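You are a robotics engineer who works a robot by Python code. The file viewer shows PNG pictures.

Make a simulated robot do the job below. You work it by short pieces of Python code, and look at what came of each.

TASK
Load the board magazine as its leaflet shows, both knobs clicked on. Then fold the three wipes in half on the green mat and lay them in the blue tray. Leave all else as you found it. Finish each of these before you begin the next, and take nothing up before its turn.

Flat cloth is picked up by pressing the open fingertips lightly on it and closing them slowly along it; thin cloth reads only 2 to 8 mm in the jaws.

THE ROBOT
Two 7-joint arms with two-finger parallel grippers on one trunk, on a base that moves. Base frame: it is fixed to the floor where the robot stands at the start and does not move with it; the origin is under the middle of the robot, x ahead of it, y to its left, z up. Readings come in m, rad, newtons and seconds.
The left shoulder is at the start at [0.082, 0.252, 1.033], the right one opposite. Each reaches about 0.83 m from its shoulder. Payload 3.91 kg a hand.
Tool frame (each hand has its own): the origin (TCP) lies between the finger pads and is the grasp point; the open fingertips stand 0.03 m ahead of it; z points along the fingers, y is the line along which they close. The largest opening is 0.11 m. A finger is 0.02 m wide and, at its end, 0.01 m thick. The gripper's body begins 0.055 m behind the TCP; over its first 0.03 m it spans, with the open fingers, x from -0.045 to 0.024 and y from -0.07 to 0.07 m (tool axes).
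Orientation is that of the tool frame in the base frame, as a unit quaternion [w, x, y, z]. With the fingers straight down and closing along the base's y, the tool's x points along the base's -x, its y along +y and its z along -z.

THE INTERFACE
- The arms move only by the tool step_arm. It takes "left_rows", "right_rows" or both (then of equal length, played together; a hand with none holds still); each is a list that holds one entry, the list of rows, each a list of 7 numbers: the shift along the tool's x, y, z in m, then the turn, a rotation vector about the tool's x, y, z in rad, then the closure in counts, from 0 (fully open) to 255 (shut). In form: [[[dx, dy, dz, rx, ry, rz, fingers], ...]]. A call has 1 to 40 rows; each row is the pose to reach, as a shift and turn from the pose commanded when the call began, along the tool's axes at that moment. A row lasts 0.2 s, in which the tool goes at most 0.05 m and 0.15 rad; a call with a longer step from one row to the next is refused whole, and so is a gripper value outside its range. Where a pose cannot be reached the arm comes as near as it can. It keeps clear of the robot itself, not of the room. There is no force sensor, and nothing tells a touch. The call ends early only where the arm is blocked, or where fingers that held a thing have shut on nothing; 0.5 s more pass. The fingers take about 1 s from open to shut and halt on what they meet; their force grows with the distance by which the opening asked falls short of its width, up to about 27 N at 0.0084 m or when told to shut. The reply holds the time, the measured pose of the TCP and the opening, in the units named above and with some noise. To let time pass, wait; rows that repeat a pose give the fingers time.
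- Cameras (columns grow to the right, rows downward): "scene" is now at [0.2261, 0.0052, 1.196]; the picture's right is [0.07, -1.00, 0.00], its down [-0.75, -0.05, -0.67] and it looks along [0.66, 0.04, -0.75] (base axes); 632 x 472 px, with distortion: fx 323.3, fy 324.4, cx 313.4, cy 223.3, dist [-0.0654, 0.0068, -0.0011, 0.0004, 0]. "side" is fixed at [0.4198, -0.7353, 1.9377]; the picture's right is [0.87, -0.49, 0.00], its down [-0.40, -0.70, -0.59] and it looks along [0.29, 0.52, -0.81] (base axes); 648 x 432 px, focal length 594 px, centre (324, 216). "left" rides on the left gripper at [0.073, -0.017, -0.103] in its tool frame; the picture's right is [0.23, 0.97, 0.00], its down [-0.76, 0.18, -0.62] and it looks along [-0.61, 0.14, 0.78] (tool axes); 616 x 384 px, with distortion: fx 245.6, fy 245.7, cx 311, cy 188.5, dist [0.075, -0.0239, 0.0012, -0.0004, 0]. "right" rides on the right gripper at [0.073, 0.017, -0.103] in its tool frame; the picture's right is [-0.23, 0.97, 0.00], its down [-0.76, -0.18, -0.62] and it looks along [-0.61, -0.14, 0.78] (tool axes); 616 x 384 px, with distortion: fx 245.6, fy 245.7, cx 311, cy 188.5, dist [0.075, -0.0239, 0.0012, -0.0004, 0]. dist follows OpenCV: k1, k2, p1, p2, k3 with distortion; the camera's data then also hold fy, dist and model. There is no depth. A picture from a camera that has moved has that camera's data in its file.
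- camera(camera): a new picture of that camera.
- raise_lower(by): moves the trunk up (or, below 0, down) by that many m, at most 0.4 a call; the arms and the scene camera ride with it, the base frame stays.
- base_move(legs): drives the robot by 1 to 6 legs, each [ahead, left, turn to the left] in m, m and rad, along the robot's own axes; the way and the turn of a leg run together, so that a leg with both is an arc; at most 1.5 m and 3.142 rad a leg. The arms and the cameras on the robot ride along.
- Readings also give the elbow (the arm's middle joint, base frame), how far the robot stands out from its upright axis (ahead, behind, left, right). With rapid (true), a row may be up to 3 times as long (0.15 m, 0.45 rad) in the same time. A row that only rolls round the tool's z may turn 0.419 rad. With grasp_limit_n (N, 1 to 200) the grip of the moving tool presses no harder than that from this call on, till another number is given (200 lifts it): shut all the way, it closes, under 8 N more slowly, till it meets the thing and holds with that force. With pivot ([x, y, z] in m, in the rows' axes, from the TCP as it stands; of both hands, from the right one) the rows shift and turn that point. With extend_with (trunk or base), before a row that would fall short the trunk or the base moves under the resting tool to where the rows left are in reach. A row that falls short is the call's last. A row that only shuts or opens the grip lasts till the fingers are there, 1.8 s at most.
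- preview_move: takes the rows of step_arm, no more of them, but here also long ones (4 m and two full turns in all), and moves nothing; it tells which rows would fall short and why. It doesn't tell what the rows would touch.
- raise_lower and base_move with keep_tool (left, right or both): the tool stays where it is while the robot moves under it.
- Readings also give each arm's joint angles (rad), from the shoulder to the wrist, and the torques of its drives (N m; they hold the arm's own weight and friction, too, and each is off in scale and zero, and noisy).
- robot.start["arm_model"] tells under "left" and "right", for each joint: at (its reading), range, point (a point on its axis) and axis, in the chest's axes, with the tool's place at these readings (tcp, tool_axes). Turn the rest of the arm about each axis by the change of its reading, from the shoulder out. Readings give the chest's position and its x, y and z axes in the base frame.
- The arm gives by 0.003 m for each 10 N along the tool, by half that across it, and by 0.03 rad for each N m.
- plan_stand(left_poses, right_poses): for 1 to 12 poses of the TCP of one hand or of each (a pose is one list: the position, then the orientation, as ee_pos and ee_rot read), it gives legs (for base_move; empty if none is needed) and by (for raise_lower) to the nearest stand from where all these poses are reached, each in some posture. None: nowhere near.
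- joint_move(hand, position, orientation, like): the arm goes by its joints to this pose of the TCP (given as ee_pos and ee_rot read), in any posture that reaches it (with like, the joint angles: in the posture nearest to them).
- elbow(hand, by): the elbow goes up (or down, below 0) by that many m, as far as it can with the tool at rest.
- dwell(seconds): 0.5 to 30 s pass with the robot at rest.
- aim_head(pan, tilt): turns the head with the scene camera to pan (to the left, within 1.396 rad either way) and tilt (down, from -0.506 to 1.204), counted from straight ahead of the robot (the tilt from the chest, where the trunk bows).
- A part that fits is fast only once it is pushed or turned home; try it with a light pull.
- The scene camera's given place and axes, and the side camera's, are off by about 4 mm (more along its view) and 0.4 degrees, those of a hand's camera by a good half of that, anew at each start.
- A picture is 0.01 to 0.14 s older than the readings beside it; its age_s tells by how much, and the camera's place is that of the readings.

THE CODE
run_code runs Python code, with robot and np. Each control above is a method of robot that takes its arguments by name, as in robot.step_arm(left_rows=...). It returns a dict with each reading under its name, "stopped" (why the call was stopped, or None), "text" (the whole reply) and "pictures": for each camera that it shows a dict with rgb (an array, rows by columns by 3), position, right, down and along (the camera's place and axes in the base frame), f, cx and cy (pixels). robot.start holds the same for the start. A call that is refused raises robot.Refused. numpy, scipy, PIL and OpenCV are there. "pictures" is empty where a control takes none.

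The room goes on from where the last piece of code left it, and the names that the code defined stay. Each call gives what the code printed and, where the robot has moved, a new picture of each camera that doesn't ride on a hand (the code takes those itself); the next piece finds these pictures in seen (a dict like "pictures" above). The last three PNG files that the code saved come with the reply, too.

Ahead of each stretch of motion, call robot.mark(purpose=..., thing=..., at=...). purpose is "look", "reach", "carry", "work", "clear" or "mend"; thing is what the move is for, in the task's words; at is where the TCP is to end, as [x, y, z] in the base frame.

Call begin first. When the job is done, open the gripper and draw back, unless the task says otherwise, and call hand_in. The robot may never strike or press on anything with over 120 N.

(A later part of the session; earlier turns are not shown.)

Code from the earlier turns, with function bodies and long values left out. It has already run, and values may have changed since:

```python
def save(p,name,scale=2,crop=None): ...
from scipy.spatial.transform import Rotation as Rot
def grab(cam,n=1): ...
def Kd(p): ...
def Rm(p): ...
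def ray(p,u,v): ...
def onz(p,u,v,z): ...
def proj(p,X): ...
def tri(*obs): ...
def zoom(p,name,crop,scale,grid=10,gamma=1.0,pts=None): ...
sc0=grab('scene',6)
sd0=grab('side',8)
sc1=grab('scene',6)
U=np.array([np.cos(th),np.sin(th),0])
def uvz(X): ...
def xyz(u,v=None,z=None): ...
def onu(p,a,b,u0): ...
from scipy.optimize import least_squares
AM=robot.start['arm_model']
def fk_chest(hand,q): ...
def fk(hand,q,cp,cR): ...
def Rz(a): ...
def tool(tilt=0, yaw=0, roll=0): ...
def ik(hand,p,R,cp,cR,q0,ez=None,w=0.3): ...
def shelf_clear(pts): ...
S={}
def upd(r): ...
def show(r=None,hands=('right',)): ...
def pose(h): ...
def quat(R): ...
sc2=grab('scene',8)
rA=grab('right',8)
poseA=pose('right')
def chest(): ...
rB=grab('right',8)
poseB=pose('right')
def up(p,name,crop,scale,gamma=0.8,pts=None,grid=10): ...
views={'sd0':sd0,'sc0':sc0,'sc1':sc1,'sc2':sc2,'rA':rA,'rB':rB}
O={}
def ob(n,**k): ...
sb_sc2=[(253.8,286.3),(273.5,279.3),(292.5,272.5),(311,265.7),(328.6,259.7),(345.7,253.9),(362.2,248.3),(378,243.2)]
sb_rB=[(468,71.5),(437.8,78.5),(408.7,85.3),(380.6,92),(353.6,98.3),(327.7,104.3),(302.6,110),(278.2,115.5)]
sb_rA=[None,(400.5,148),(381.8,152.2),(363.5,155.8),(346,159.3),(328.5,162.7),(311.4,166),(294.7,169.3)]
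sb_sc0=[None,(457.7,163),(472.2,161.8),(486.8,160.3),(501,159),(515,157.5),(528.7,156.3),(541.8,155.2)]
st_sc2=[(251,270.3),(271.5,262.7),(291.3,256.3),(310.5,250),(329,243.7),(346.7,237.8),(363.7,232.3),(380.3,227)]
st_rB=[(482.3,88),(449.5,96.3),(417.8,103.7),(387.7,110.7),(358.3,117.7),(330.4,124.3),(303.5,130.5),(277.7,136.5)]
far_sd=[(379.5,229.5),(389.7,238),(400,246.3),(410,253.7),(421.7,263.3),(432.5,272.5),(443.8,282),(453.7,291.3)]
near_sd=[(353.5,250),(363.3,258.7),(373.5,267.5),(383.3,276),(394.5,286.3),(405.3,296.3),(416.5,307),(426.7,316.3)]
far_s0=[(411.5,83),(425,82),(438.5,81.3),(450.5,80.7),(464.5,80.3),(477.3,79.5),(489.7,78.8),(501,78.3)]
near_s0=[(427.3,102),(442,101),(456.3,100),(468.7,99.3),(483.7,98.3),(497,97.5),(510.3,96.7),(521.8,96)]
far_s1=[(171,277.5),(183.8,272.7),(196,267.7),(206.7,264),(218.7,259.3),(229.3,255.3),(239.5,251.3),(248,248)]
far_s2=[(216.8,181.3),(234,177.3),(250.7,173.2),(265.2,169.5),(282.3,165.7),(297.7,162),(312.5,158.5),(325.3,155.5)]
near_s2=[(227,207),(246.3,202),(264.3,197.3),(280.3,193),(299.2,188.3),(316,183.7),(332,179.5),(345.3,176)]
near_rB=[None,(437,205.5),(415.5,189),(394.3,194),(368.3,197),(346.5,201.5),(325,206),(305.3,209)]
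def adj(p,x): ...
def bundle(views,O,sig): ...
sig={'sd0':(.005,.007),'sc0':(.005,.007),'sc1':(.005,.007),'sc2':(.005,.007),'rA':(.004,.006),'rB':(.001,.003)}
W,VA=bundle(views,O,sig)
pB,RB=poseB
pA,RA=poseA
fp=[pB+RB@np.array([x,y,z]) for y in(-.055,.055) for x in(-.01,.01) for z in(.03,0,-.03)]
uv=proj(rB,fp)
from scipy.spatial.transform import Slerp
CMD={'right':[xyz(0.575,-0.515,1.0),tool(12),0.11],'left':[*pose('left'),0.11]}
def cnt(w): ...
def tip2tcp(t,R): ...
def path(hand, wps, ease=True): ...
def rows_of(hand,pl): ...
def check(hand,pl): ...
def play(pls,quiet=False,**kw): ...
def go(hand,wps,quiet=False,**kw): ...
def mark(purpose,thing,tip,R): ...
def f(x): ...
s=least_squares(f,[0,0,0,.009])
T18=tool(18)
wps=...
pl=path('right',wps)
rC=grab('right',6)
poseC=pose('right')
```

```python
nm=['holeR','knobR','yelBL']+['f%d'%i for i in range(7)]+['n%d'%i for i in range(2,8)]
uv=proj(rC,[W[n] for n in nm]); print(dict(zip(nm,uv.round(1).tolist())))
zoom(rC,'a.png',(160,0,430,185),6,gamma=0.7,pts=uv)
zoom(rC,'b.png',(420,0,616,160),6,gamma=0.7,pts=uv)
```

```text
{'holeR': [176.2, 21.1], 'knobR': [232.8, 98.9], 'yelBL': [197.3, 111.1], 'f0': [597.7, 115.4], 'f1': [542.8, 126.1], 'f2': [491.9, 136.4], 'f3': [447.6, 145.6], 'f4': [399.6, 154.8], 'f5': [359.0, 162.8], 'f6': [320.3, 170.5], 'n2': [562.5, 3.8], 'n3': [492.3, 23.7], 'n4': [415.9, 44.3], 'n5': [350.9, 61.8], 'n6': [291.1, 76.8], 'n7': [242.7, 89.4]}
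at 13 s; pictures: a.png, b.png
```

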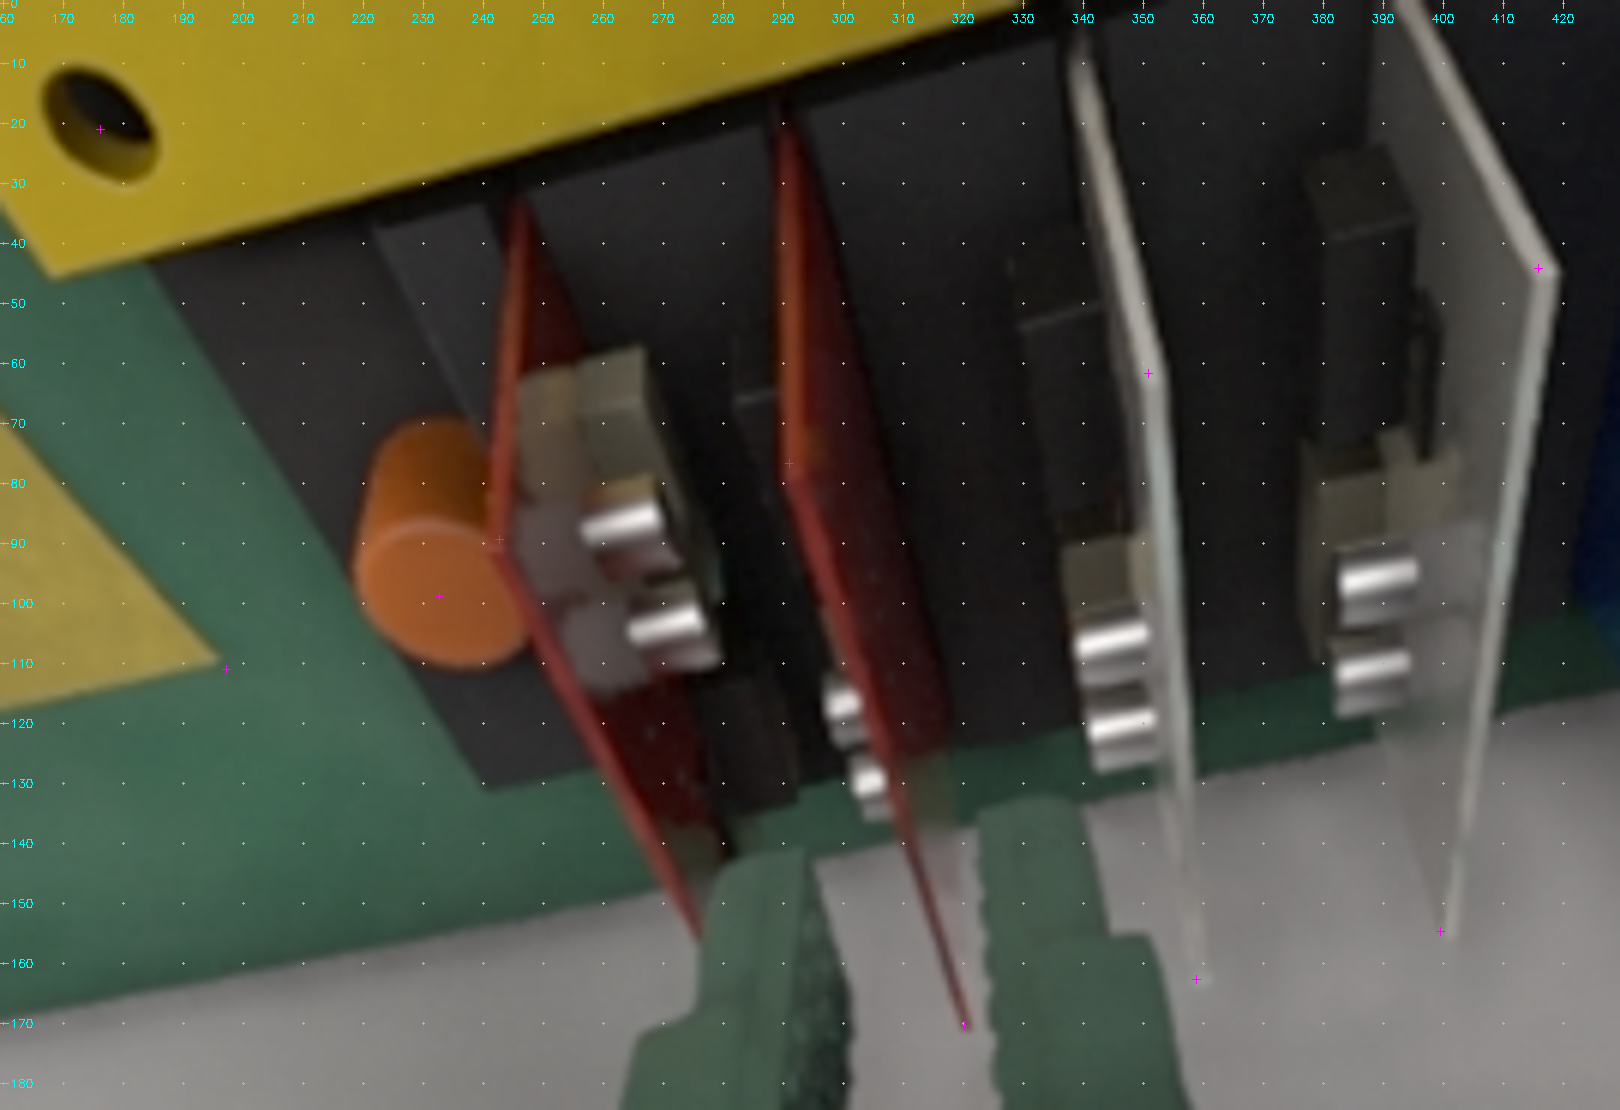

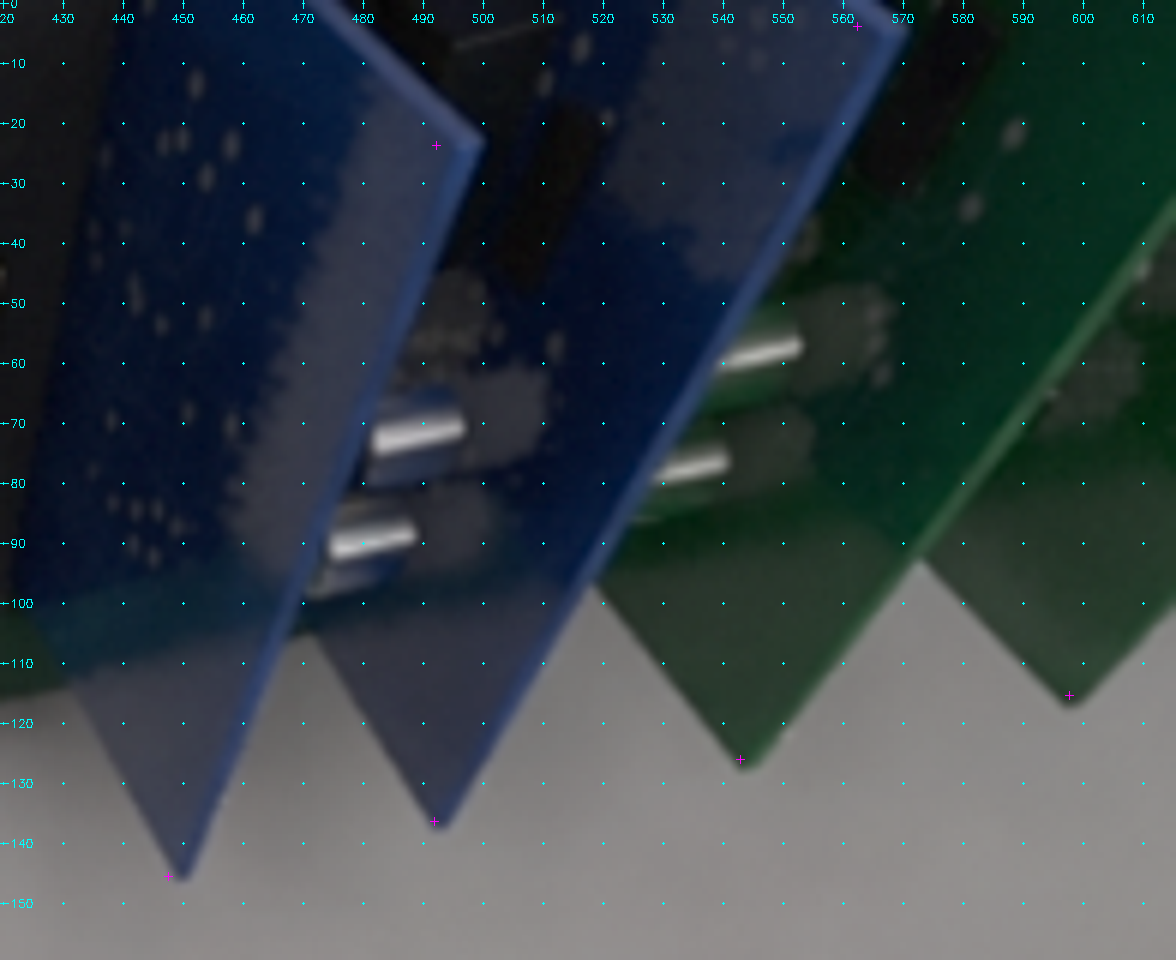

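```python
views['rC']=rC; sig['rC']=(.001,.003)
del O['wallFR']['sc2']
ob('holeR',rC=(176.2,20.3)); ob('knobR',rC=(234.3,98.5)); ob('yelBL',rC=(196.7,109.3))
for n,uv in {'f0':(598,117.3),'f1':(543.8,128),'f2':(492.7,137.8),'f3':(449.8,146.3),'f4':(401.2,155.5),'f5':(359.8,163.7),'f6':(320.8,171.3),'n2':(568.5,5),'n3':(498,23),'n4':(417.5,44.5),'n5':(352.3,62),'n6':(291.8,78),'n7':(242.5,91)}.items(): ob(n,rC=uv)
W,VA=bundle(views,O,sig)
for n in W:
    if n[0] in 'fnskph': print(n,(uvz(W[n])*1000).round(1),end=' | ')
pC,RC=poseC
for uv in((293.5,141.3),(322.5,135)):
    rr=RC.T@ray(rC,*uv); o=RC.T@(rC['position']-pC); print((o+rr*(0.0314-o[2])/rr[2]).round(4))
```

```text
sd0 [ 5.  -2.4  5.3] [-0.14 -0.01 -0.09] rms 0.52 [('n7', np.float64(1.1)), ('pinkFR', np.float64(1.1))]
sc0 [ 2.4 -0.7 -1.1] [ 0.16  0.13 -0.23] rms 0.39 [('yelFL', np.float64(1.4))]
sc1 [ 4.8 -2.1 -0.5] [ 0.11  0.14 -0.28] rms 0.35 []
sc2 [ 4.3 -1.7 -3.2] [ 0.14  0.07 -0.3 ] rms 0.42 []
rA [3.7 0.3 4.3] [0.04 0.17 0.25] rms 0.54 []
rB [-0.6  0.5  0.5] [ 0.03 -0.38  0.04] rms 0.43 [('n2', np.float64(2.0))]
rC [-0.2 -0.2 -0.7] [-0.13 -0.12  0.11] rms 0.16 []
holeL [ 738.7 -316.8  840.7] | holeR [ 739.2 -594.1  840.4] | pinL [ 612.8 -318.7  916. ] | pinR [ 612.5 -595.4  915.6] | shL [ 613.2 -317.7  897.9] | shR [ 611.7 -594.7  898. ] | knobL [ 826.5 -317.6  843.7] | knobR [ 793.4 -586.2  842.6] | sb0 [ 647.9 -350.7  827.9] | st0 [ 648.1 -351.5  861.5] | sb1 [ 646.6 -381.   829.3] | st1 [ 647.9 -381.6  862.9] | sb2 [ 646.5 -410.9  829.1] | st2 [ 647.9 -411.4  862.8] | sb3 [ 646.4 -441.1  829.4] | st3 [ 647.7 -441.3  863.1] | sb4 [ 646.4 -471.2  828.9] | st4 [ 648.3 -471.8  862.7] | sb5 [ 646.3 -501.5  828.8] | st5 [ 649.  -502.2  862.2] | sb6 [ 646.4 -531.9  828.4] | st6 [ 649.9 -532.8  861.2] | sb7 [ 646.9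 -562.5  827.1] | st7 [ 649.6 -562.9  861.9] | f0 [ 836.8 -350.6  892.7] | n0 [ 757.4 -351.1  893.2] | f1 [ 837.2 -380.7  892.6] | n1 [ 756.9 -381.1  893.5] | f2 [ 837.1 -410.9  892.7] | n2 [ 757.2 -411.   893.1] | f3 [ 837.4 -437.9  892.8] | n3 [ 757.1 -437.8  893. ] | f4 [ 837.9 -470.7  892.1] | n4 [ 757.2 -470.9  892.7] | f5 [ 837.9 -501.   892.3] | n5 [ 757.2 -500.9  892.8] | f6 [ 838.1 -531.4  892.3] | n6 [ 757.6 -531.5  892.6] | f7 [ 837.2 -558.2  892.5] | n7 [ 758.3 -558.5  892.3] | pinkFR [ 557.8 -270.8  815.5] | pinkBR [ 809.1 -278.4  816.4] | [ 0.0065 -0.0093  0.0314]
[0.0066 0.0087 0.0314]
at 13 s; pictures: none, as the robot has not moved
```

```python
RV=[-.3508,-.3809,-.411,-.4379,-.4708,-.501,-.5314,-.5582]
SV=[-.3511-.03017*i for i in range(8)]
UR=0.7975; UM=0.6125
def shut(hand,w=0.0,n=1,**kw):
    p,R,_=CMD[hand]; return play({hand:[(p,R,w)]*n},**kw)
mark('reach','red board',(0.797,-0.5317,0.877),T18)
r=go('right',[((0.797,-0.5317,0.877),None,None,0.06)],quiet=True)
r=shut('right')
rD0=grab('right',4); poseD0=pose('right')
mark('carry','red board',(0.797,-0.5317,0.905),T18)
r=go('right',[((0.797,-0.5317,0.885),None,None,0.04),((0.797,-0.5317,0.905),None,None,0.06)])
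rD=grab('right',6); poseD=pose('right')
save(rD0,'a.png',2,(150,0,450,240))
save(rD,'b.png',4,(150,0,450,240))
```

```text
t 14.8 stopped None
right tcp [ 0.7873 -0.5297  0.9058] tip [ 0.7966 -0.5296  0.8773] w 0.0007 elbow [ 0.479 -0.707  1.037] q [2.159, 0.663, -1.398, 1.386, -1.808, 1.492, -2.44] tq [18.22, 2.28, 8.69, -0.34, -0.66, 0.16, 0.0]
 dev mm [-0.4  2.   0.3] deg [ 0.17 -0.09  0.09]
t 15.8 stopped None
right tcp [ 0.7879 -0.5316  0.934 ] tip [ 0.7973 -0.5316  0.9055] w 0.0005 elbow [ 0.48  -0.704  1.05 ] q [2.203, 0.653, -1.382, 1.363, -1.787, 1.539, -2.454] tq [18.59, -0.42, 8.32, 0.49, -0.28, -0.16, 0.1]
 dev mm [0.2 0.1 0.5] deg [ 0.04 -0.19  0.07]
at 16 s; pictures: scene, side, a.png, b.png
```

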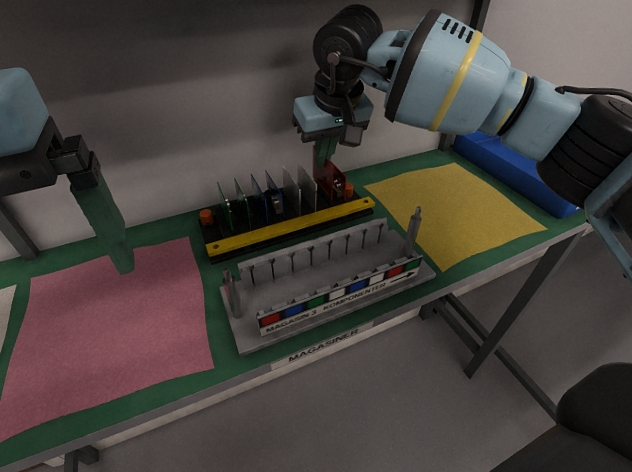

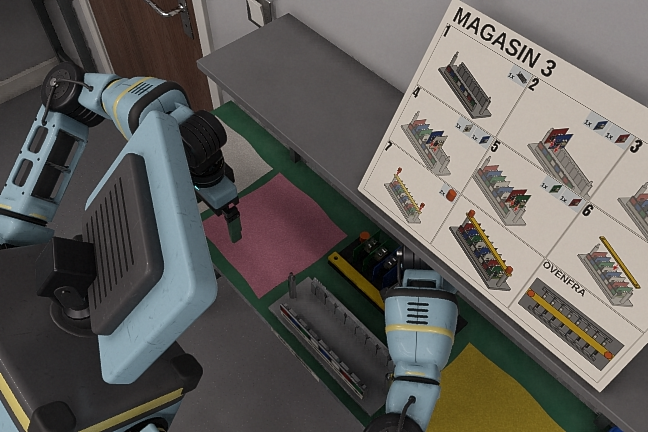

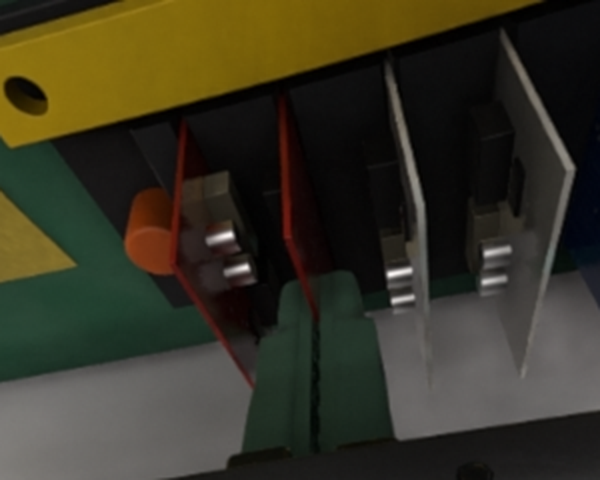

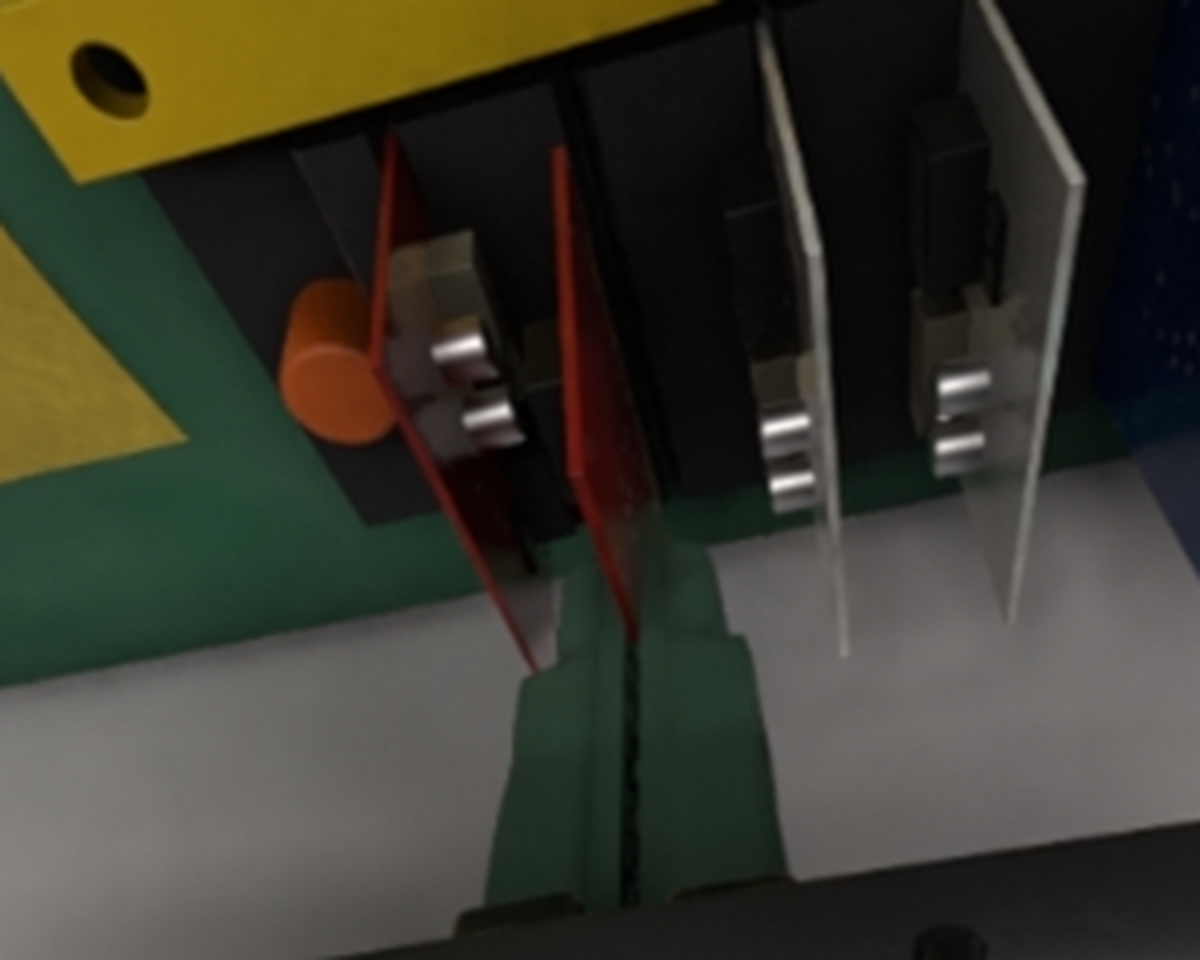

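```python
def onplane(p,a,b,n,d):
    r=ray(p,a,b); o=np.array(p['position']); return o+r*(d-o@n)/(r@n)
for nm,pp,(pt,Rt),L_ in(('D',rD,poseD,[(289.7,36.5),(294,118)]),('D0',rD0,poseD0,[(291.5,47),(293.5,118.5)])):
    for uv in L_:
        X=onplane(pp,*uv,U,0.7575+ (0.0006 if nm=='D' else 0)); print(nm,(uvz(X)*1000).round(1),(Rt.T@(X-pt)*1000).round(1))
# where is the rack seen from D0 and D
for nm,pp,L_ in(('D0',rD0,{'holeR':(163,47.7),'n4':(436,84),'f4':(411.5,187.5),'n7':(238,134),'yelBL':(188,133)}),('D',rD,{'holeR':(177.3,19.7),'n4':(419,44.7),'f4':(402.5,155.7),'n7':(243.5,91),'n5':(353.3,62),'f5':(361,163.7)})):
    print(nm,{n:(np.array(uv)-proj(pp,W[n])[0]).round(1).tolist() for n,uv in L_.items()})
zoom(rD,'a.png',(260,0,360,180),7,gamma=0.6)
zoom(rD0,'b.png',(260,0,360,180),7,gamma=0.6)
```

```text
D [ 758.1 -532.   850.8] [54.3 -0.5 69.7]
D [ 758.1 -532.2  922.1] [32.1 -0.5  2. ]
D0 [ 757.5 -529.3  834.9] [50.4  0.3 58.1]
D0 [ 757.5 -530.5  894.3] [31.9 -0.8  1.7]
D0 {'holeR': [0.6, 0.2], 'n4': [1.4, 2.2], 'f4': [1.1, 0.5], 'n7': [2.2, 4.2], 'yelBL': [-1.3, 0.3]}
D {'holeR': [0.3, -0.5], 'n4': [0.4, 1.4], 'f4': [0.4, 0.9], 'n7': [0.0, 0.5], 'n5': [0.0, 0.9], 'f5': [0.3, 0.6]}
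at 16 s; pictures: a.png, b.png
```

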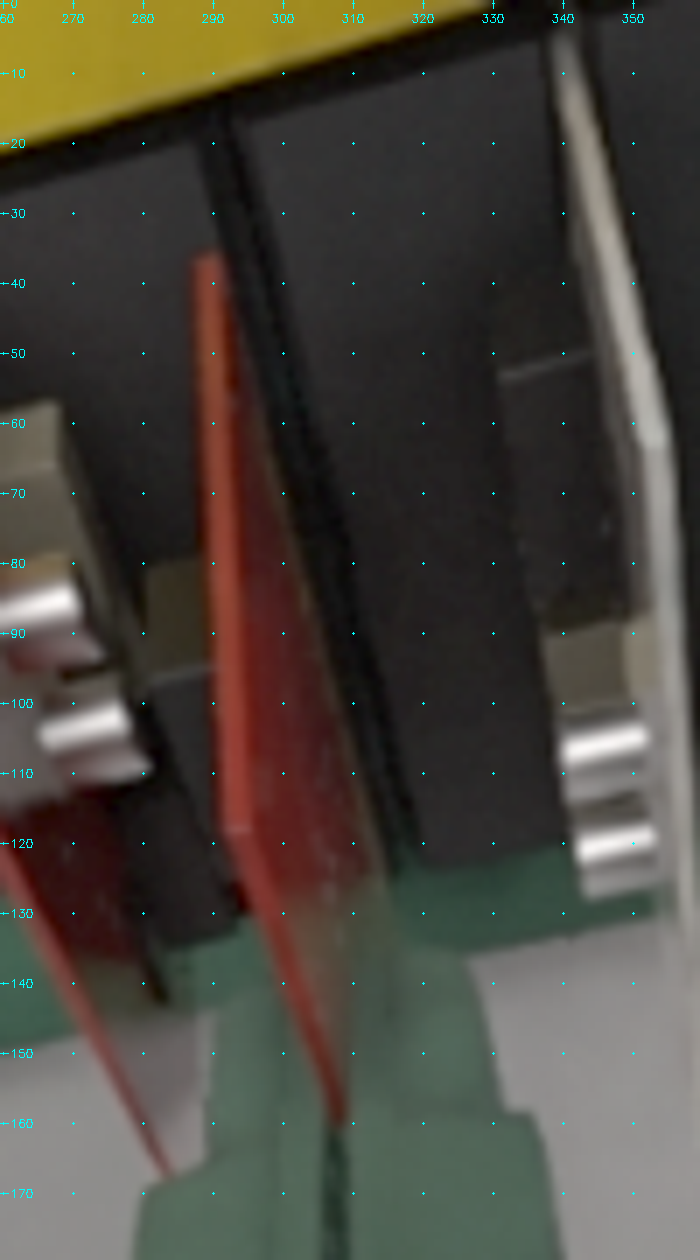

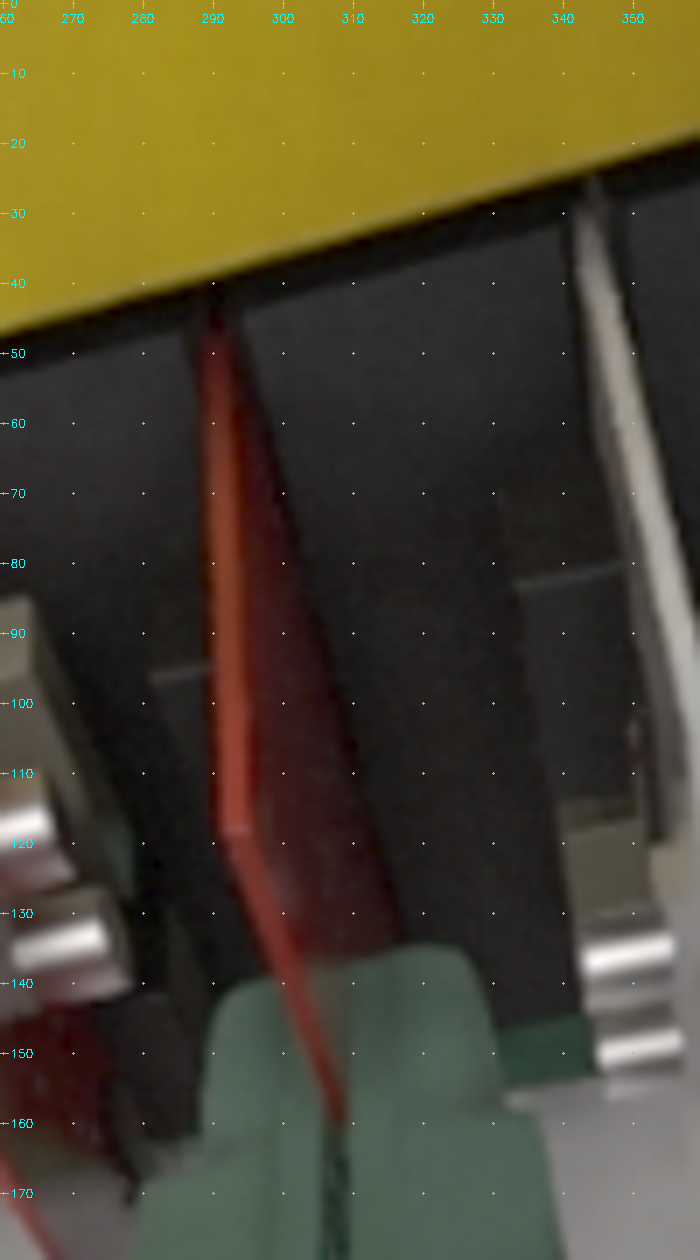

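```python
wps=[((0.75,-0.5317,0.918),None,None,0.12),((0.708,-0.5317,0.932),None,None,0.12),((0.635,-0.39,0.934),None,None,0.17),((UM,SV[0]+0.0003,0.934),None,None,0.09)]
pl=path('right',wps); print(len(pl),check('right',pl))
CMD['left']=[*pose('left'),0.11]
pll=path('left',[((0.52,-0.04,1.03),None,None,0.12)]); print(len(pll))
mark('carry','red board',wps[-1][0],T18)
r=play({'right':pl,'left':pll})
rE=grab('right',6); poseE=pose('right')
def magpts(p):
    X=[]
    for i in range(8): X+= [W['sb%d'%i],W['st%d'%i]]
    X+=[W[n] for n in('pinL','pinR','shL','shR','wallBL','wallBR','holeL','holeR','magBL','magBR')]
    return proj(p,X)
zoom(rE,'a.png',(130,0,450,180),5,gamma=0.7,pts=magpts(rE))
```

```text
13 {'shelf': np.float64(0.028), 'err': np.float64(0.0), 'margin': np.float64(0.16), 'q': array([ 2.19,  0.45, -1.25,  1.98, -1.74,  1.84, -1.68])}
7
t 18.9 stopped None
right tcp [ 0.6035 -0.351   0.9623] tip [ 0.6128 -0.3512  0.9338] w 0.0005 elbow [ 0.505 -0.65   1.083] q [2.304, 0.471, -1.384, 1.983, -1.674, 1.735, -1.658] tq [14.77, 0.77, 8.8, -1.44, -0.34, -0.11, 0.01]
left tcp [ 0.5199 -0.0397  1.0602] tip [ 0.5198 -0.0398  1.0302] w 0.1099 elbow [0.396 0.225 1.152] q [2.705, 0.92, -1.504, 2.044, 2.112, -1.843, 1.222] tq [15.57, -2.34, 3.71, -2.08, -0.01, -0.19, 0.03]
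 dev mm [ 0.3 -0.2 -0.2] deg [-0.29 -0.15  0.02]
 dev mm [-0.2  0.2  0.2] deg [ 0.  0. -0.]
at 19 s; pictures: scene, side, a.png
```

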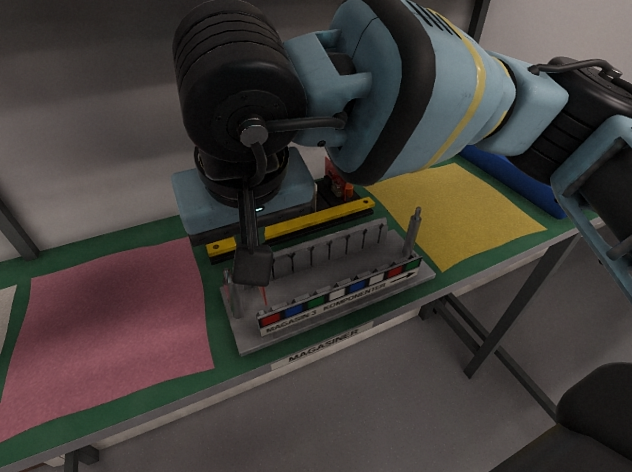

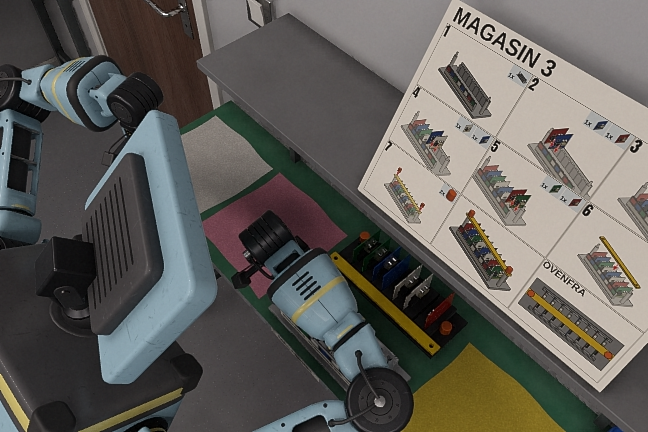

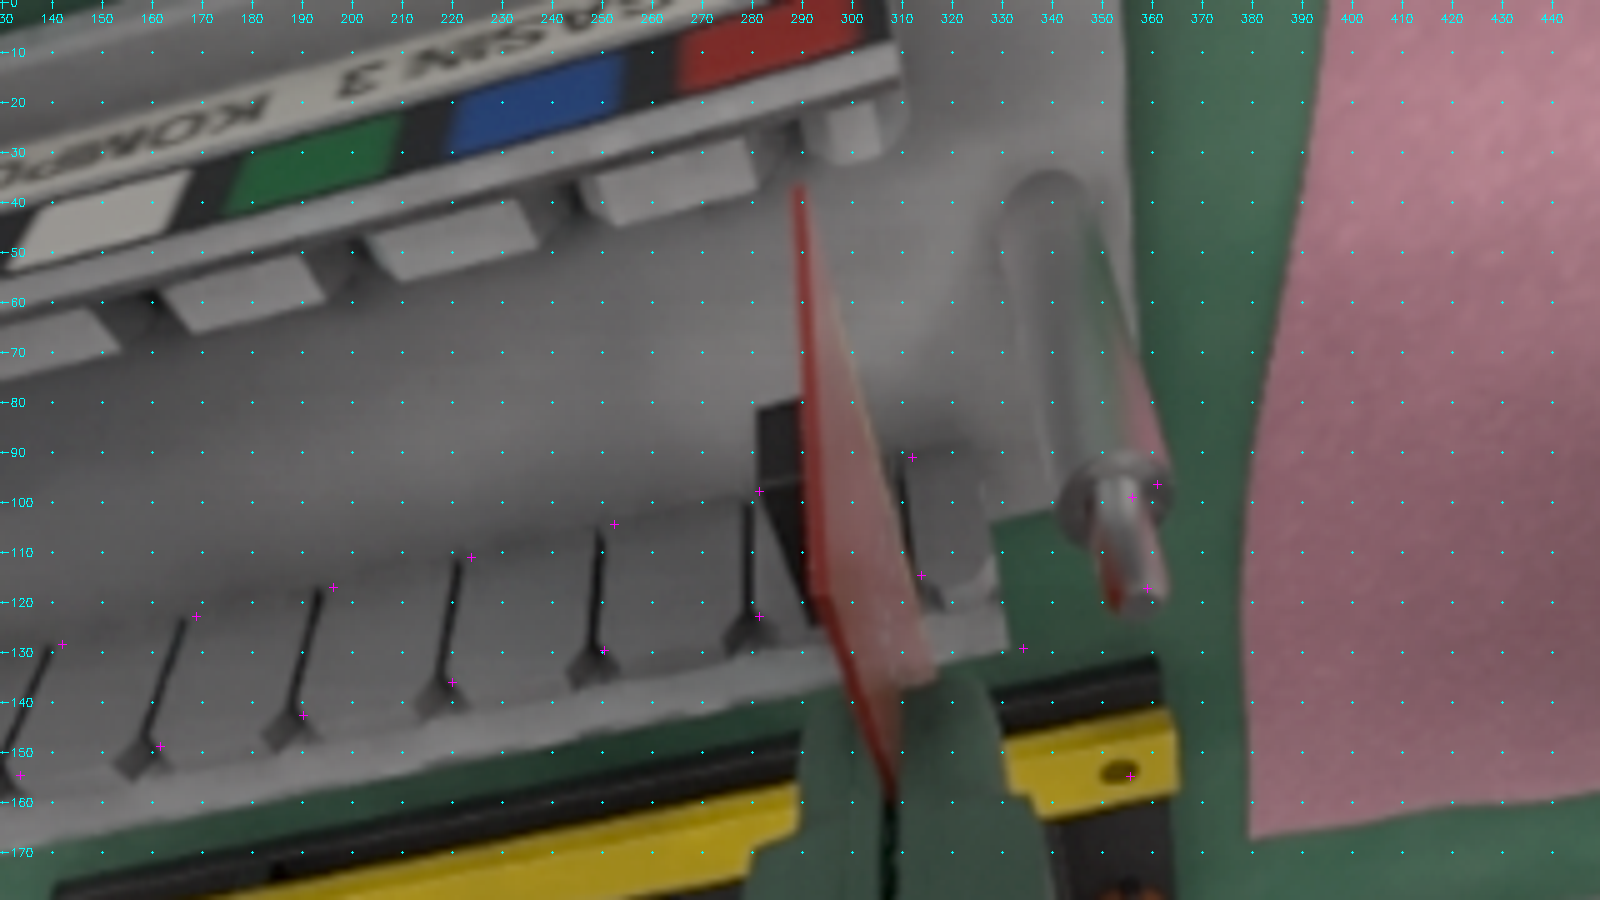

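```python
views['rE']=rE; sig['rE']=(.002,.003)
for i,(a,b) in {1:((279.2,99.5),(279.3,123.5)),2:((249.6,105.7),(247.9,129.5)),3:((221.3,111.5),(217.6,135.7)),4:((193.6,117.3),(187.7,141.7)),5:((166.6,123),(158.6,147.5))}.items():
    ob('sb%d'%i,rE=a); ob('st%d'%i,rE=b)
ob('holeL',rE=(353.4,153.8)); ob('wallBL',rE=(331.5,129)); ob('shL',rE=(352.8,99.5)); ob('pinkBR',rE=(379.3,167.3)); ob('wallFL',rE=(308.5,7.7))
ob('sb0',rE=(309.7,93)); ob('knobL')
# colour patch top corners (toward -v, toward +v)
ob('p2a',rE=(174.5,43),rB=(419.5,15.3),sc2=(323.5,292.5)); ob('p2b',rE=(207.3,33.7),rB=(449.5,5.3),sc2=(307.3,299.3))
ob('p3b',rE=(161,45.7),rB=(407.5,18),sc2=(328.3,291.3),rA=(370.3,118)); ob('p3a',rE=(130.5,53.7),rB=(377.3,26.7),sc2=(344.3,285.3),rA=(353.5,121.7))
ob('p5a',rB=(302.3,47.5),sc2=(384.5,270.7),rA=(311.5,131)); ob('p5b',rB=(329.3,40),sc2=(370,276),rA=(327.5,127.5))
for n in('p2a','p2b','p3a','p3b','p5a','p5b'): del O[n]['sc2']
W,VA=bundle(views,O,sig)
for n in W:
    if n[0] in 'spw': print(n,(uvz(W[n])*1000).round(1),end=' | ')
```

```text
sd0 [ 5.7 -1.8  4.7] [-0.16  0.02 -0.13] rms 0.52 [('n7', np.float64(1.1)), ('pinkFR', np.float64(1.1))]
sc0 [ 3.5 -0.1 -1.7] [ 0.06  0.16 -0.31] rms 0.4 [('yelFL', np.float64(1.4))]
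sc1 [ 5.7 -1.6 -1. ] [ 0.04  0.17 -0.35] rms 0.35 []
sc2 [ 4.8 -1.3 -3.4] [ 0.07  0.1  -0.37] rms 0.44 [('yelFL', np.float64(1.0))]
rA [3.7 0.4 4.2] [0.02 0.14 0.19] rms 0.51 []
rB [-0.5  0.4  0.4] [-0.01 -0.38 -0.02] rms 0.43 [('n2', np.float64(1.9))]
rC [-0.2 -0.5 -0.7] [-0.18 -0.09  0.07] rms 0.16 []
rE [-0.5  0.6  0.6] [ 0.16 -0.05  0.3 ] rms 0.53 [('holeL', np.float64(1.0)), ('sb0', np.float64(1.1)), ('sb1', np.float64(1.1))]
pinL [ 613.1 -319.   915.8] | pinR [ 612.4 -595.5  915.7] | shL [ 613.4 -318.   897.7] | shR [ 611.6 -594.9  898.2] | wallBL [ 659.2 -336.3  872.8] | wallBR [ 658.9 -577.9  871.7] | wallFR [ 564.1 -576.2  872.1] | wallFL [ 565.2 -336.6  872.2] | sb0 [ 648.3 -351.2  828.3] | st0 [ 648.3 -351.9  861.3] | sb1 [ 646.8 -381.5  829.5] | st1 [ 648.3 -381.9  862.9] | sb2 [ 646.5 -411.5  829.7] | st2 [ 647.9 -411.9  862.9] | sb3 [ 646.4 -441.6  829.8] | st3 [ 647.7 -441.7  862.9] | sb4 [ 646.4 -471.7  829.3] | st4 [ 648.1 -472.2  862.5] | sb5 [ 646.6 -501.9  828.8] | st5 [ 648.5 -502.5  862.1] | sb6 [ 646.3 -532.2  828.6] | st6 [ 649.8 -533.1  861.3] | sb7 [ 646.7 -562.8  827.4] | st7 [ 649.5 -563.2  862.1] | pinkFR [ 558.1 -271.2  815.4] | pinkBR [ 809.2 -279.1  815.9] | p2a [ 565.6 -422.2  869.3] | p2b [ 565.8 -400.6  867.4] | p3b [ 565.  -430.9  869.7] | p3a [ 565.5 -453.   868.5] | p5a [ 563.6 -512.5  872.5] | p5b [ 566.5 -490.3  865.3] |
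at 19 s; pictures: none, as the robot has not moved
```

```python
from scipy.ndimage import map_coordinates, gaussian_filter
UM=0.6122; VM=-0.4569; SV=[VM+(3.5-i)*0.0301 for i in range(8)]
def magsegs(free,flip=False):
    sg=[]; s=-1 if flip else 1
    for i in free: sg.append(('dark',(UM+s*.0355,SV[i],.836),(UM+s*.0355,SV[i],.858),6))
    for i in range(8):
        if not flip:
            for e in(-.011,.011): sg.append(('edge',(UM-.047,SV[i]+e,.856),(UM-.047,SV[i]+e,.866),3))
            sg.append(('edge',(UM-.047,SV[i]-.012,.872),(UM-.047,SV[i]+.012,.872),0))
    for i in free: sg.append(('edge',(UM+s*.047,SV[i]-.013,.872),(UM+s*.047,SV[i]+.013,.872),3))
    if not flip:
        for i in range(8): sg.append(('pos',(UM-.047,SV[i]-.012,.8717),(UM-.047,SV[i]+.012,.8717),3))
    return [x for x in sg if x[3]]
def fit(p,segs,mask=None,rad=(5,2.5,1.6),rots=0.004,name=None,crop=(100,0,500,200),scale=4,init=None):
    img=gaussian_filter(p['rgb'].astype(float),(0.5,0.5,0)); x=np.zeros(6) if init is None else np.r_[-xyz(init),0,0,0]
    for R_ in rad:
        q=adj(p,x); X=[];N=[];Y=[]
        for ty,a,b,n in segs:
            a=xyz(a);b=xyz(b)
            for s in np.linspace(0,1,n):
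                P=a+(b-a)*s
                if (P-q['position'])@q['along']<0.03: continue
                c,c2=proj(q,[P,P+(b-a)*0.01]); t=c2-c; t/=np.linalg.norm(t); nn=np.array([-t[1],t[0]])
                if not(6<c[0]<p['rgb'].shape[1]-6 and 4<c[1]<p['rgb'].shape[0]-4): continue
                if mask is not None and mask(*c): continue
                if ty=='pos' and nn[1]<0: nn=-nn
                ss=np.arange(-R_-1.5,R_+1.51,0.1)
                pr=np.mean([[map_coordinates(img[...,k],[c[1]+ss*nn[1]+o*t[1],c[0]+ss*nn[0]+o*t[0]],order=1,mode='nearest') for k in range(3)] for o in(-.7,0,.7)],0)
                g=pr.mean(0)
                if ty=='dark': sc_=np.minimum(g[:-30],g[30:])-g[15:-15]
                elif ty=='pos': sc_=(g[22:-8]-g[8:-22])
                else: sc_=np.linalg.norm(pr[:,22:-8]-pr[:,8:-22],axis=0)
                k=np.argmax(sc_)
                if sc_[k]<6 or k in(0,len(sc_)-1): continue
                X.append(P);N.append(nn);Y.append(c+nn*ss[15+k])
        X=np.array(X);N=np.array(N);Y=np.array(Y)
        f=lambda x:np.r_[((proj(adj(p,x),X)-Y)*N).sum(1)/0.35,x[:3]/0.004,x[3:]/rots]
        s=least_squares(f,x,loss='cauchy',x_scale=0.001); x=s.x
    e=f(x)[:-6]*0.35
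    if name: zoom(p,name,crop,scale,gamma=0.7,pts=proj(adj(p,x),X[np.abs(e)<0.8]),grid=20)
    o=np.array(p['position']); Rr=Rot.from_rotvec(x[3:]).as_matrix()
    # maps a model point (uvz) to where it lies in the told frame of this picture
    m=lambda t:uvz(Rr.T@(xyz(t)-o-x[:3])+o)
    print('n',len(e),'in',int((np.abs(e)<.8).sum()),'rms',np.sqrt(np.mean(e[np.abs(e)<.8]**2)).round(2),'rot',np.degrees(uvz(x[3:])).round(2))
    return m
def handmask(a,b): return (275<a<345 and b>70) or (280<a<305 and b>30) or b>250-0.16*(a-150)-8 or (262<a<350 and b>150)
m=fit(rE,magsegs(range(1,8)),handmask,name='a.png')
for du in(-.04,0,.04): print((m((UM+du,SV[0],.865))*1000).round(1))
def inhand(p,ps,uv,y=-0.0004):
    pt,Rt=ps; X=onplane(p,*uv,Rt[:,1],pt@Rt[:,1]+y); return X
for uv in((289.4,36.2),(293.8,118.3)):
    X=onplane(rE,*uv,U,0.5728); print((uvz(X)*1000).round(1))
print((uvz(inhand(rE,poseE,(316.7,135.3),0.0004))*1000).round(1))
```

```text
n 117 in 116 rms 0.26 rot [0.68 0.51 0.6 ]
[ 573.4 -353.5  862.6]
[ 613.4 -353.9  863. ]
[ 653.4 -354.3  863.3]
[ 572.8 -351.5  881. ]
[ 572.8 -351.1  952. ]
[ 649.1 -351.   886.4]
at 19 s; pictures: a.png
```

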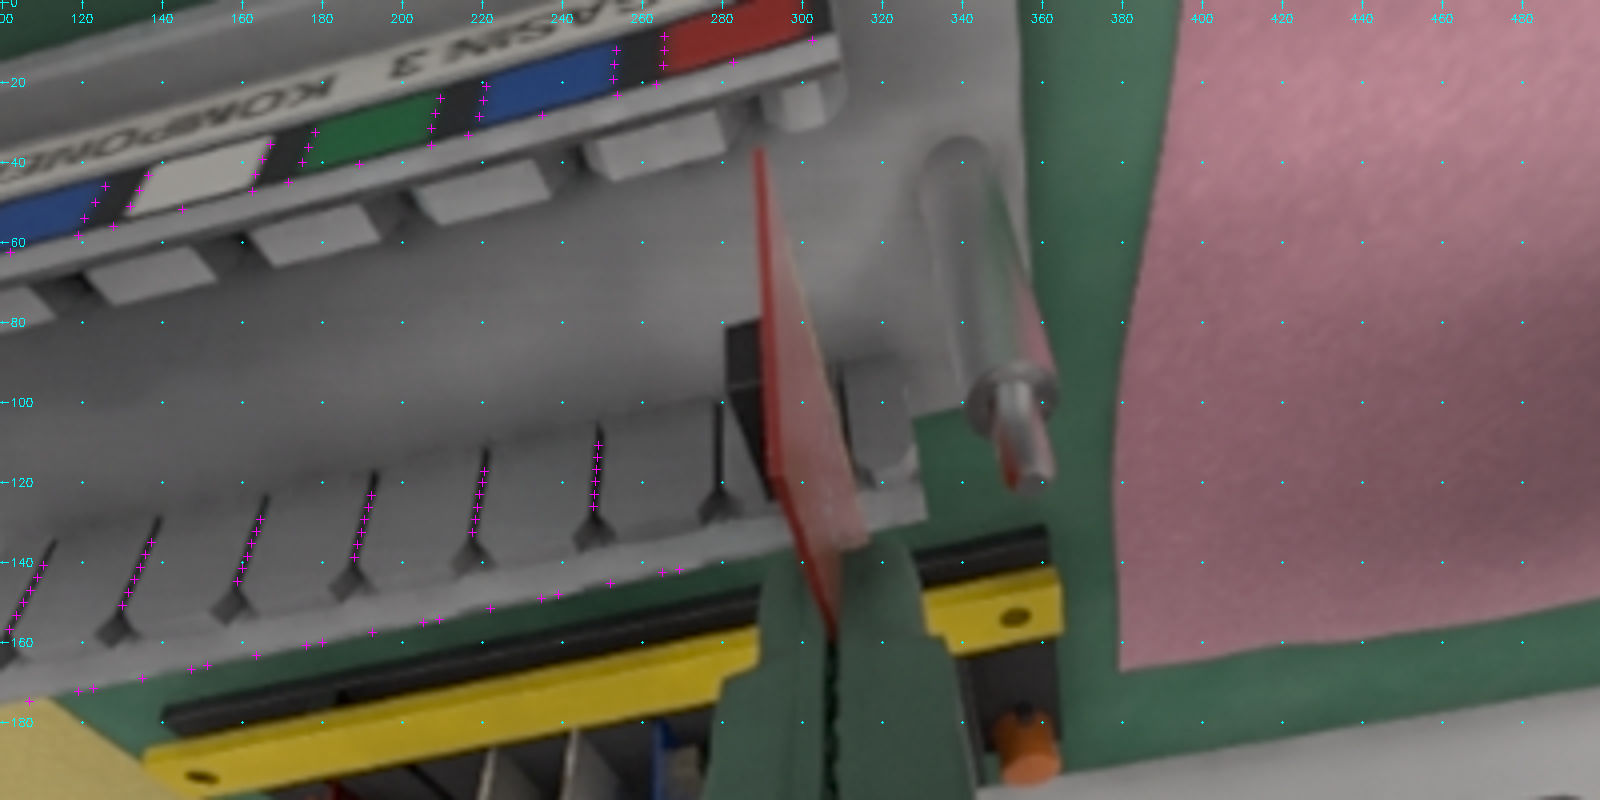

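```python
tq0=np.array(S['right_joint torques'])
def force(hand,t0):
    cp,cR=chest(); q=S[hand+'_joint angles']; p,R,pts,ax=fk(hand,q,cp,cR)
    J=np.array([np.cross(ax[i],p+.03*R[:,2]-pts[i]) for i in range(7)])
    d=np.array(S[hand+'_joint torques'])-t0
    return uvz(-np.linalg.lstsq(J,d,rcond=None)[0]).round(1)
Ti=tool(18,-0.25)
v0=SV[0]+0.0003-0.0021
mark('carry','red board',(0.6124,v0,0.880),Ti)
r=go('right',[((0.6124,v0,0.929),Ti,None,0.04),((0.6124,v0,0.912),None,None,0.025),((0.6124,v0,0.890),None,None,0.04)])
print(force('right',tq0))
if abs(uvz(pose('right')[0]-CMD['right'][0])[2])<0.0012 and not r['stopped']:
    tq1=np.array(S['right_joint torques'])
    r=go('right',[((0.6124,v0,0.880),None,None,0.02)]); print(force('right',tq1))
rF=grab('right',4)
zoom(rF,'a.png',(200,0,420,200),5,gamma=0.7,grid=20)
```

```text
t 21.0 stopped None
right tcp [ 0.6034 -0.3528  0.9183] tip [ 0.6127 -0.3529  0.8898] w 0.0005 elbow [ 0.506 -0.656  1.058] q [2.227, 0.49, -1.436, 2.025, -1.763, 1.681, -1.637] tq [14.93, 1.07, 8.23, -1.06, -0.49, 0.32, -0.04]
 dev mm [ 0.2  0.5 -0.2] deg [-0.15 -0.04  0.16]
[ 1.1  1.5 -0.2]
t 21.8 stopped None
right tcp [ 0.603  -0.3531  0.9095] tip [ 0.6123 -0.3531  0.881 ] w 0.0005 elbow [ 0.505 -0.657  1.052] q [2.211, 0.494, -1.447, 2.032, -1.784, 1.67, -1.63] tq [14.39, -0.1, 7.52, -0.67, -0.17, 0.21, 0.03]
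 dev mm [-0.1  0.2  1. ] deg [-0.   -0.05 -0.04]
[ 1.  -1.7  1.6]
at 22 s; pictures: scene, side, a.png
```

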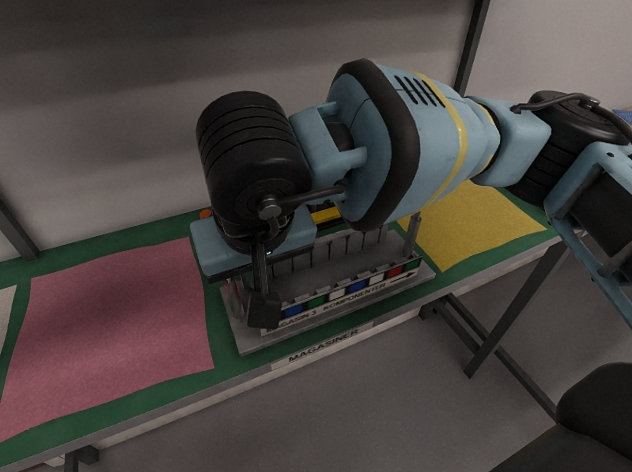

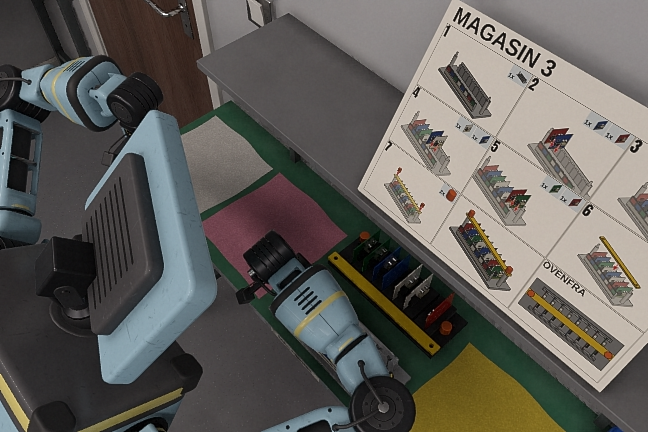

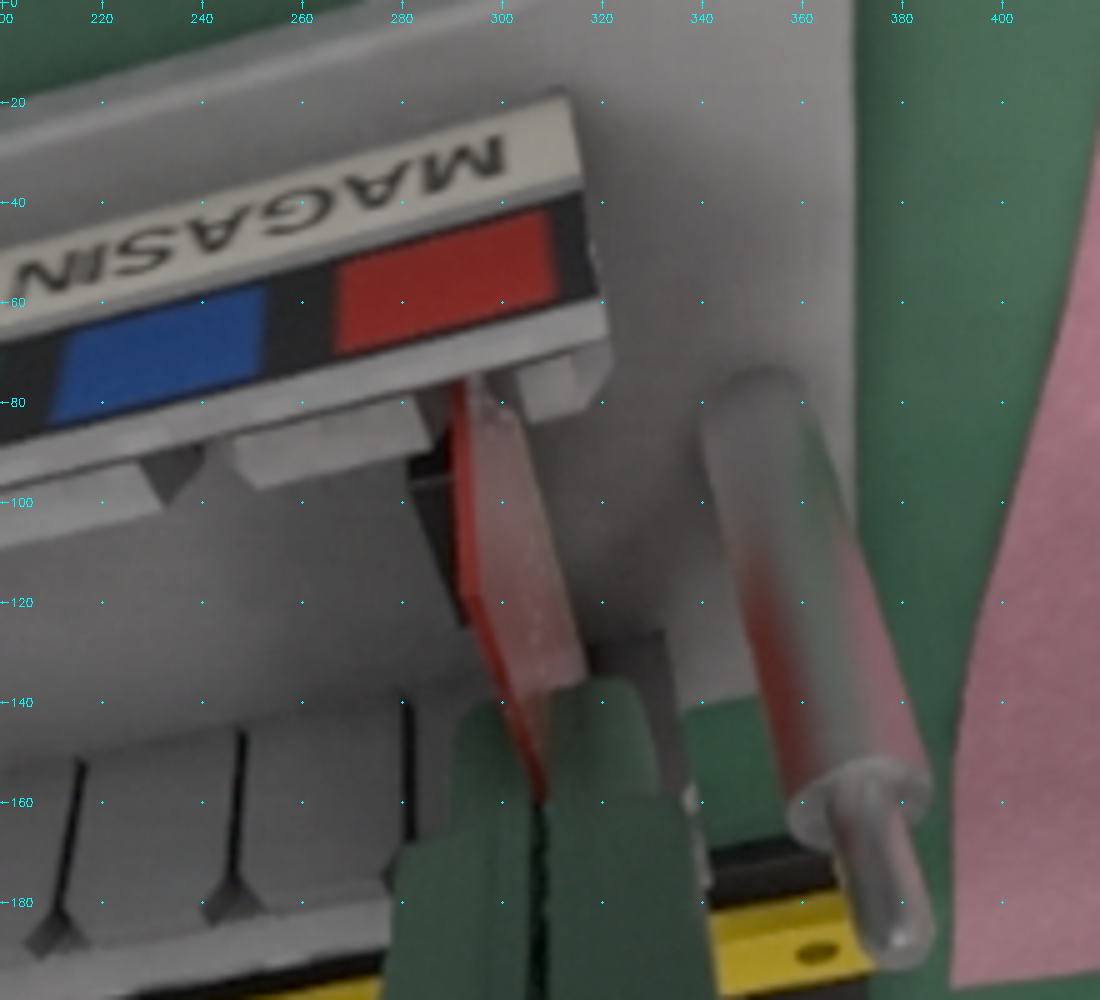

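```python
def tipnow(h='right'):
    p,R,_=CMD[h]; return uvz(p+.03*R[:,2])
def release_to(k,thing,Rn,dv=0.0,u=0.797):
    t=tipnow(); R=CMD['right'][1]
    mark('clear','board',(t[0],t[1],0.91),R)
    shut('right',0.016,quiet=True)
    mark('reach',thing,(u,RV[k]+dv,0.906),Rn)
    wps=[((t[0],t[1],0.906),None,None,0.08),((t[0]+0.02,t[1]+0.1*(RV[k]-t[1]),0.914),None,None,0.12),((u-0.02,RV[k]+dv+0.1*(t[1]-RV[k]),0.911),Rn,None,0.2),((u,RV[k]+dv,0.906),None,None,0.1)]
    pl=path('right',wps); print(check('right',pl))
    return play({'right':pl})
def rackview(name='a.png'):
    p=grab('right',6)
    uv=proj(p,[W[a+str(i)] for a in 'fn' for i in range(8)]+[W['holeL'],W['holeR'],W['knobL'],W['knobR']])
    zoom(p,name,(220,0,440,190),5,gamma=0.65,pts=uv)
    return p
r=release_to(2,'blue board',T18,0.0003)
rG=rackview()
scx=grab('scene',4); zoom(scx,'b.png',(190,190,450,365),4,gamma=0.7,grid=0)
```

```text
{'shelf': np.float64(0.047), 'err': np.float64(0.0), 'margin': np.float64(0.25), 'q': array([ 2.2 ,  0.4 , -1.38,  1.29, -1.84,  1.58, -2.27])}
t 24.6 stopped None
right tcp [ 0.7873 -0.4112  0.9345] tip [ 0.7966 -0.4111  0.906 ] w 0.0154 elbow [ 0.516 -0.628  1.059] q [2.231, 0.403, -1.426, 1.297, -1.799, 1.55, -2.264] tq [19.46, 0.59, 8.16, 0.35, -0.36, -0.28, 0.09]
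 dev mm [-0.4 -0.5 -0. ] deg [ 0.21 -0.08 -0.15]
at 25 s; pictures: scene, side, a.png, b.png
```

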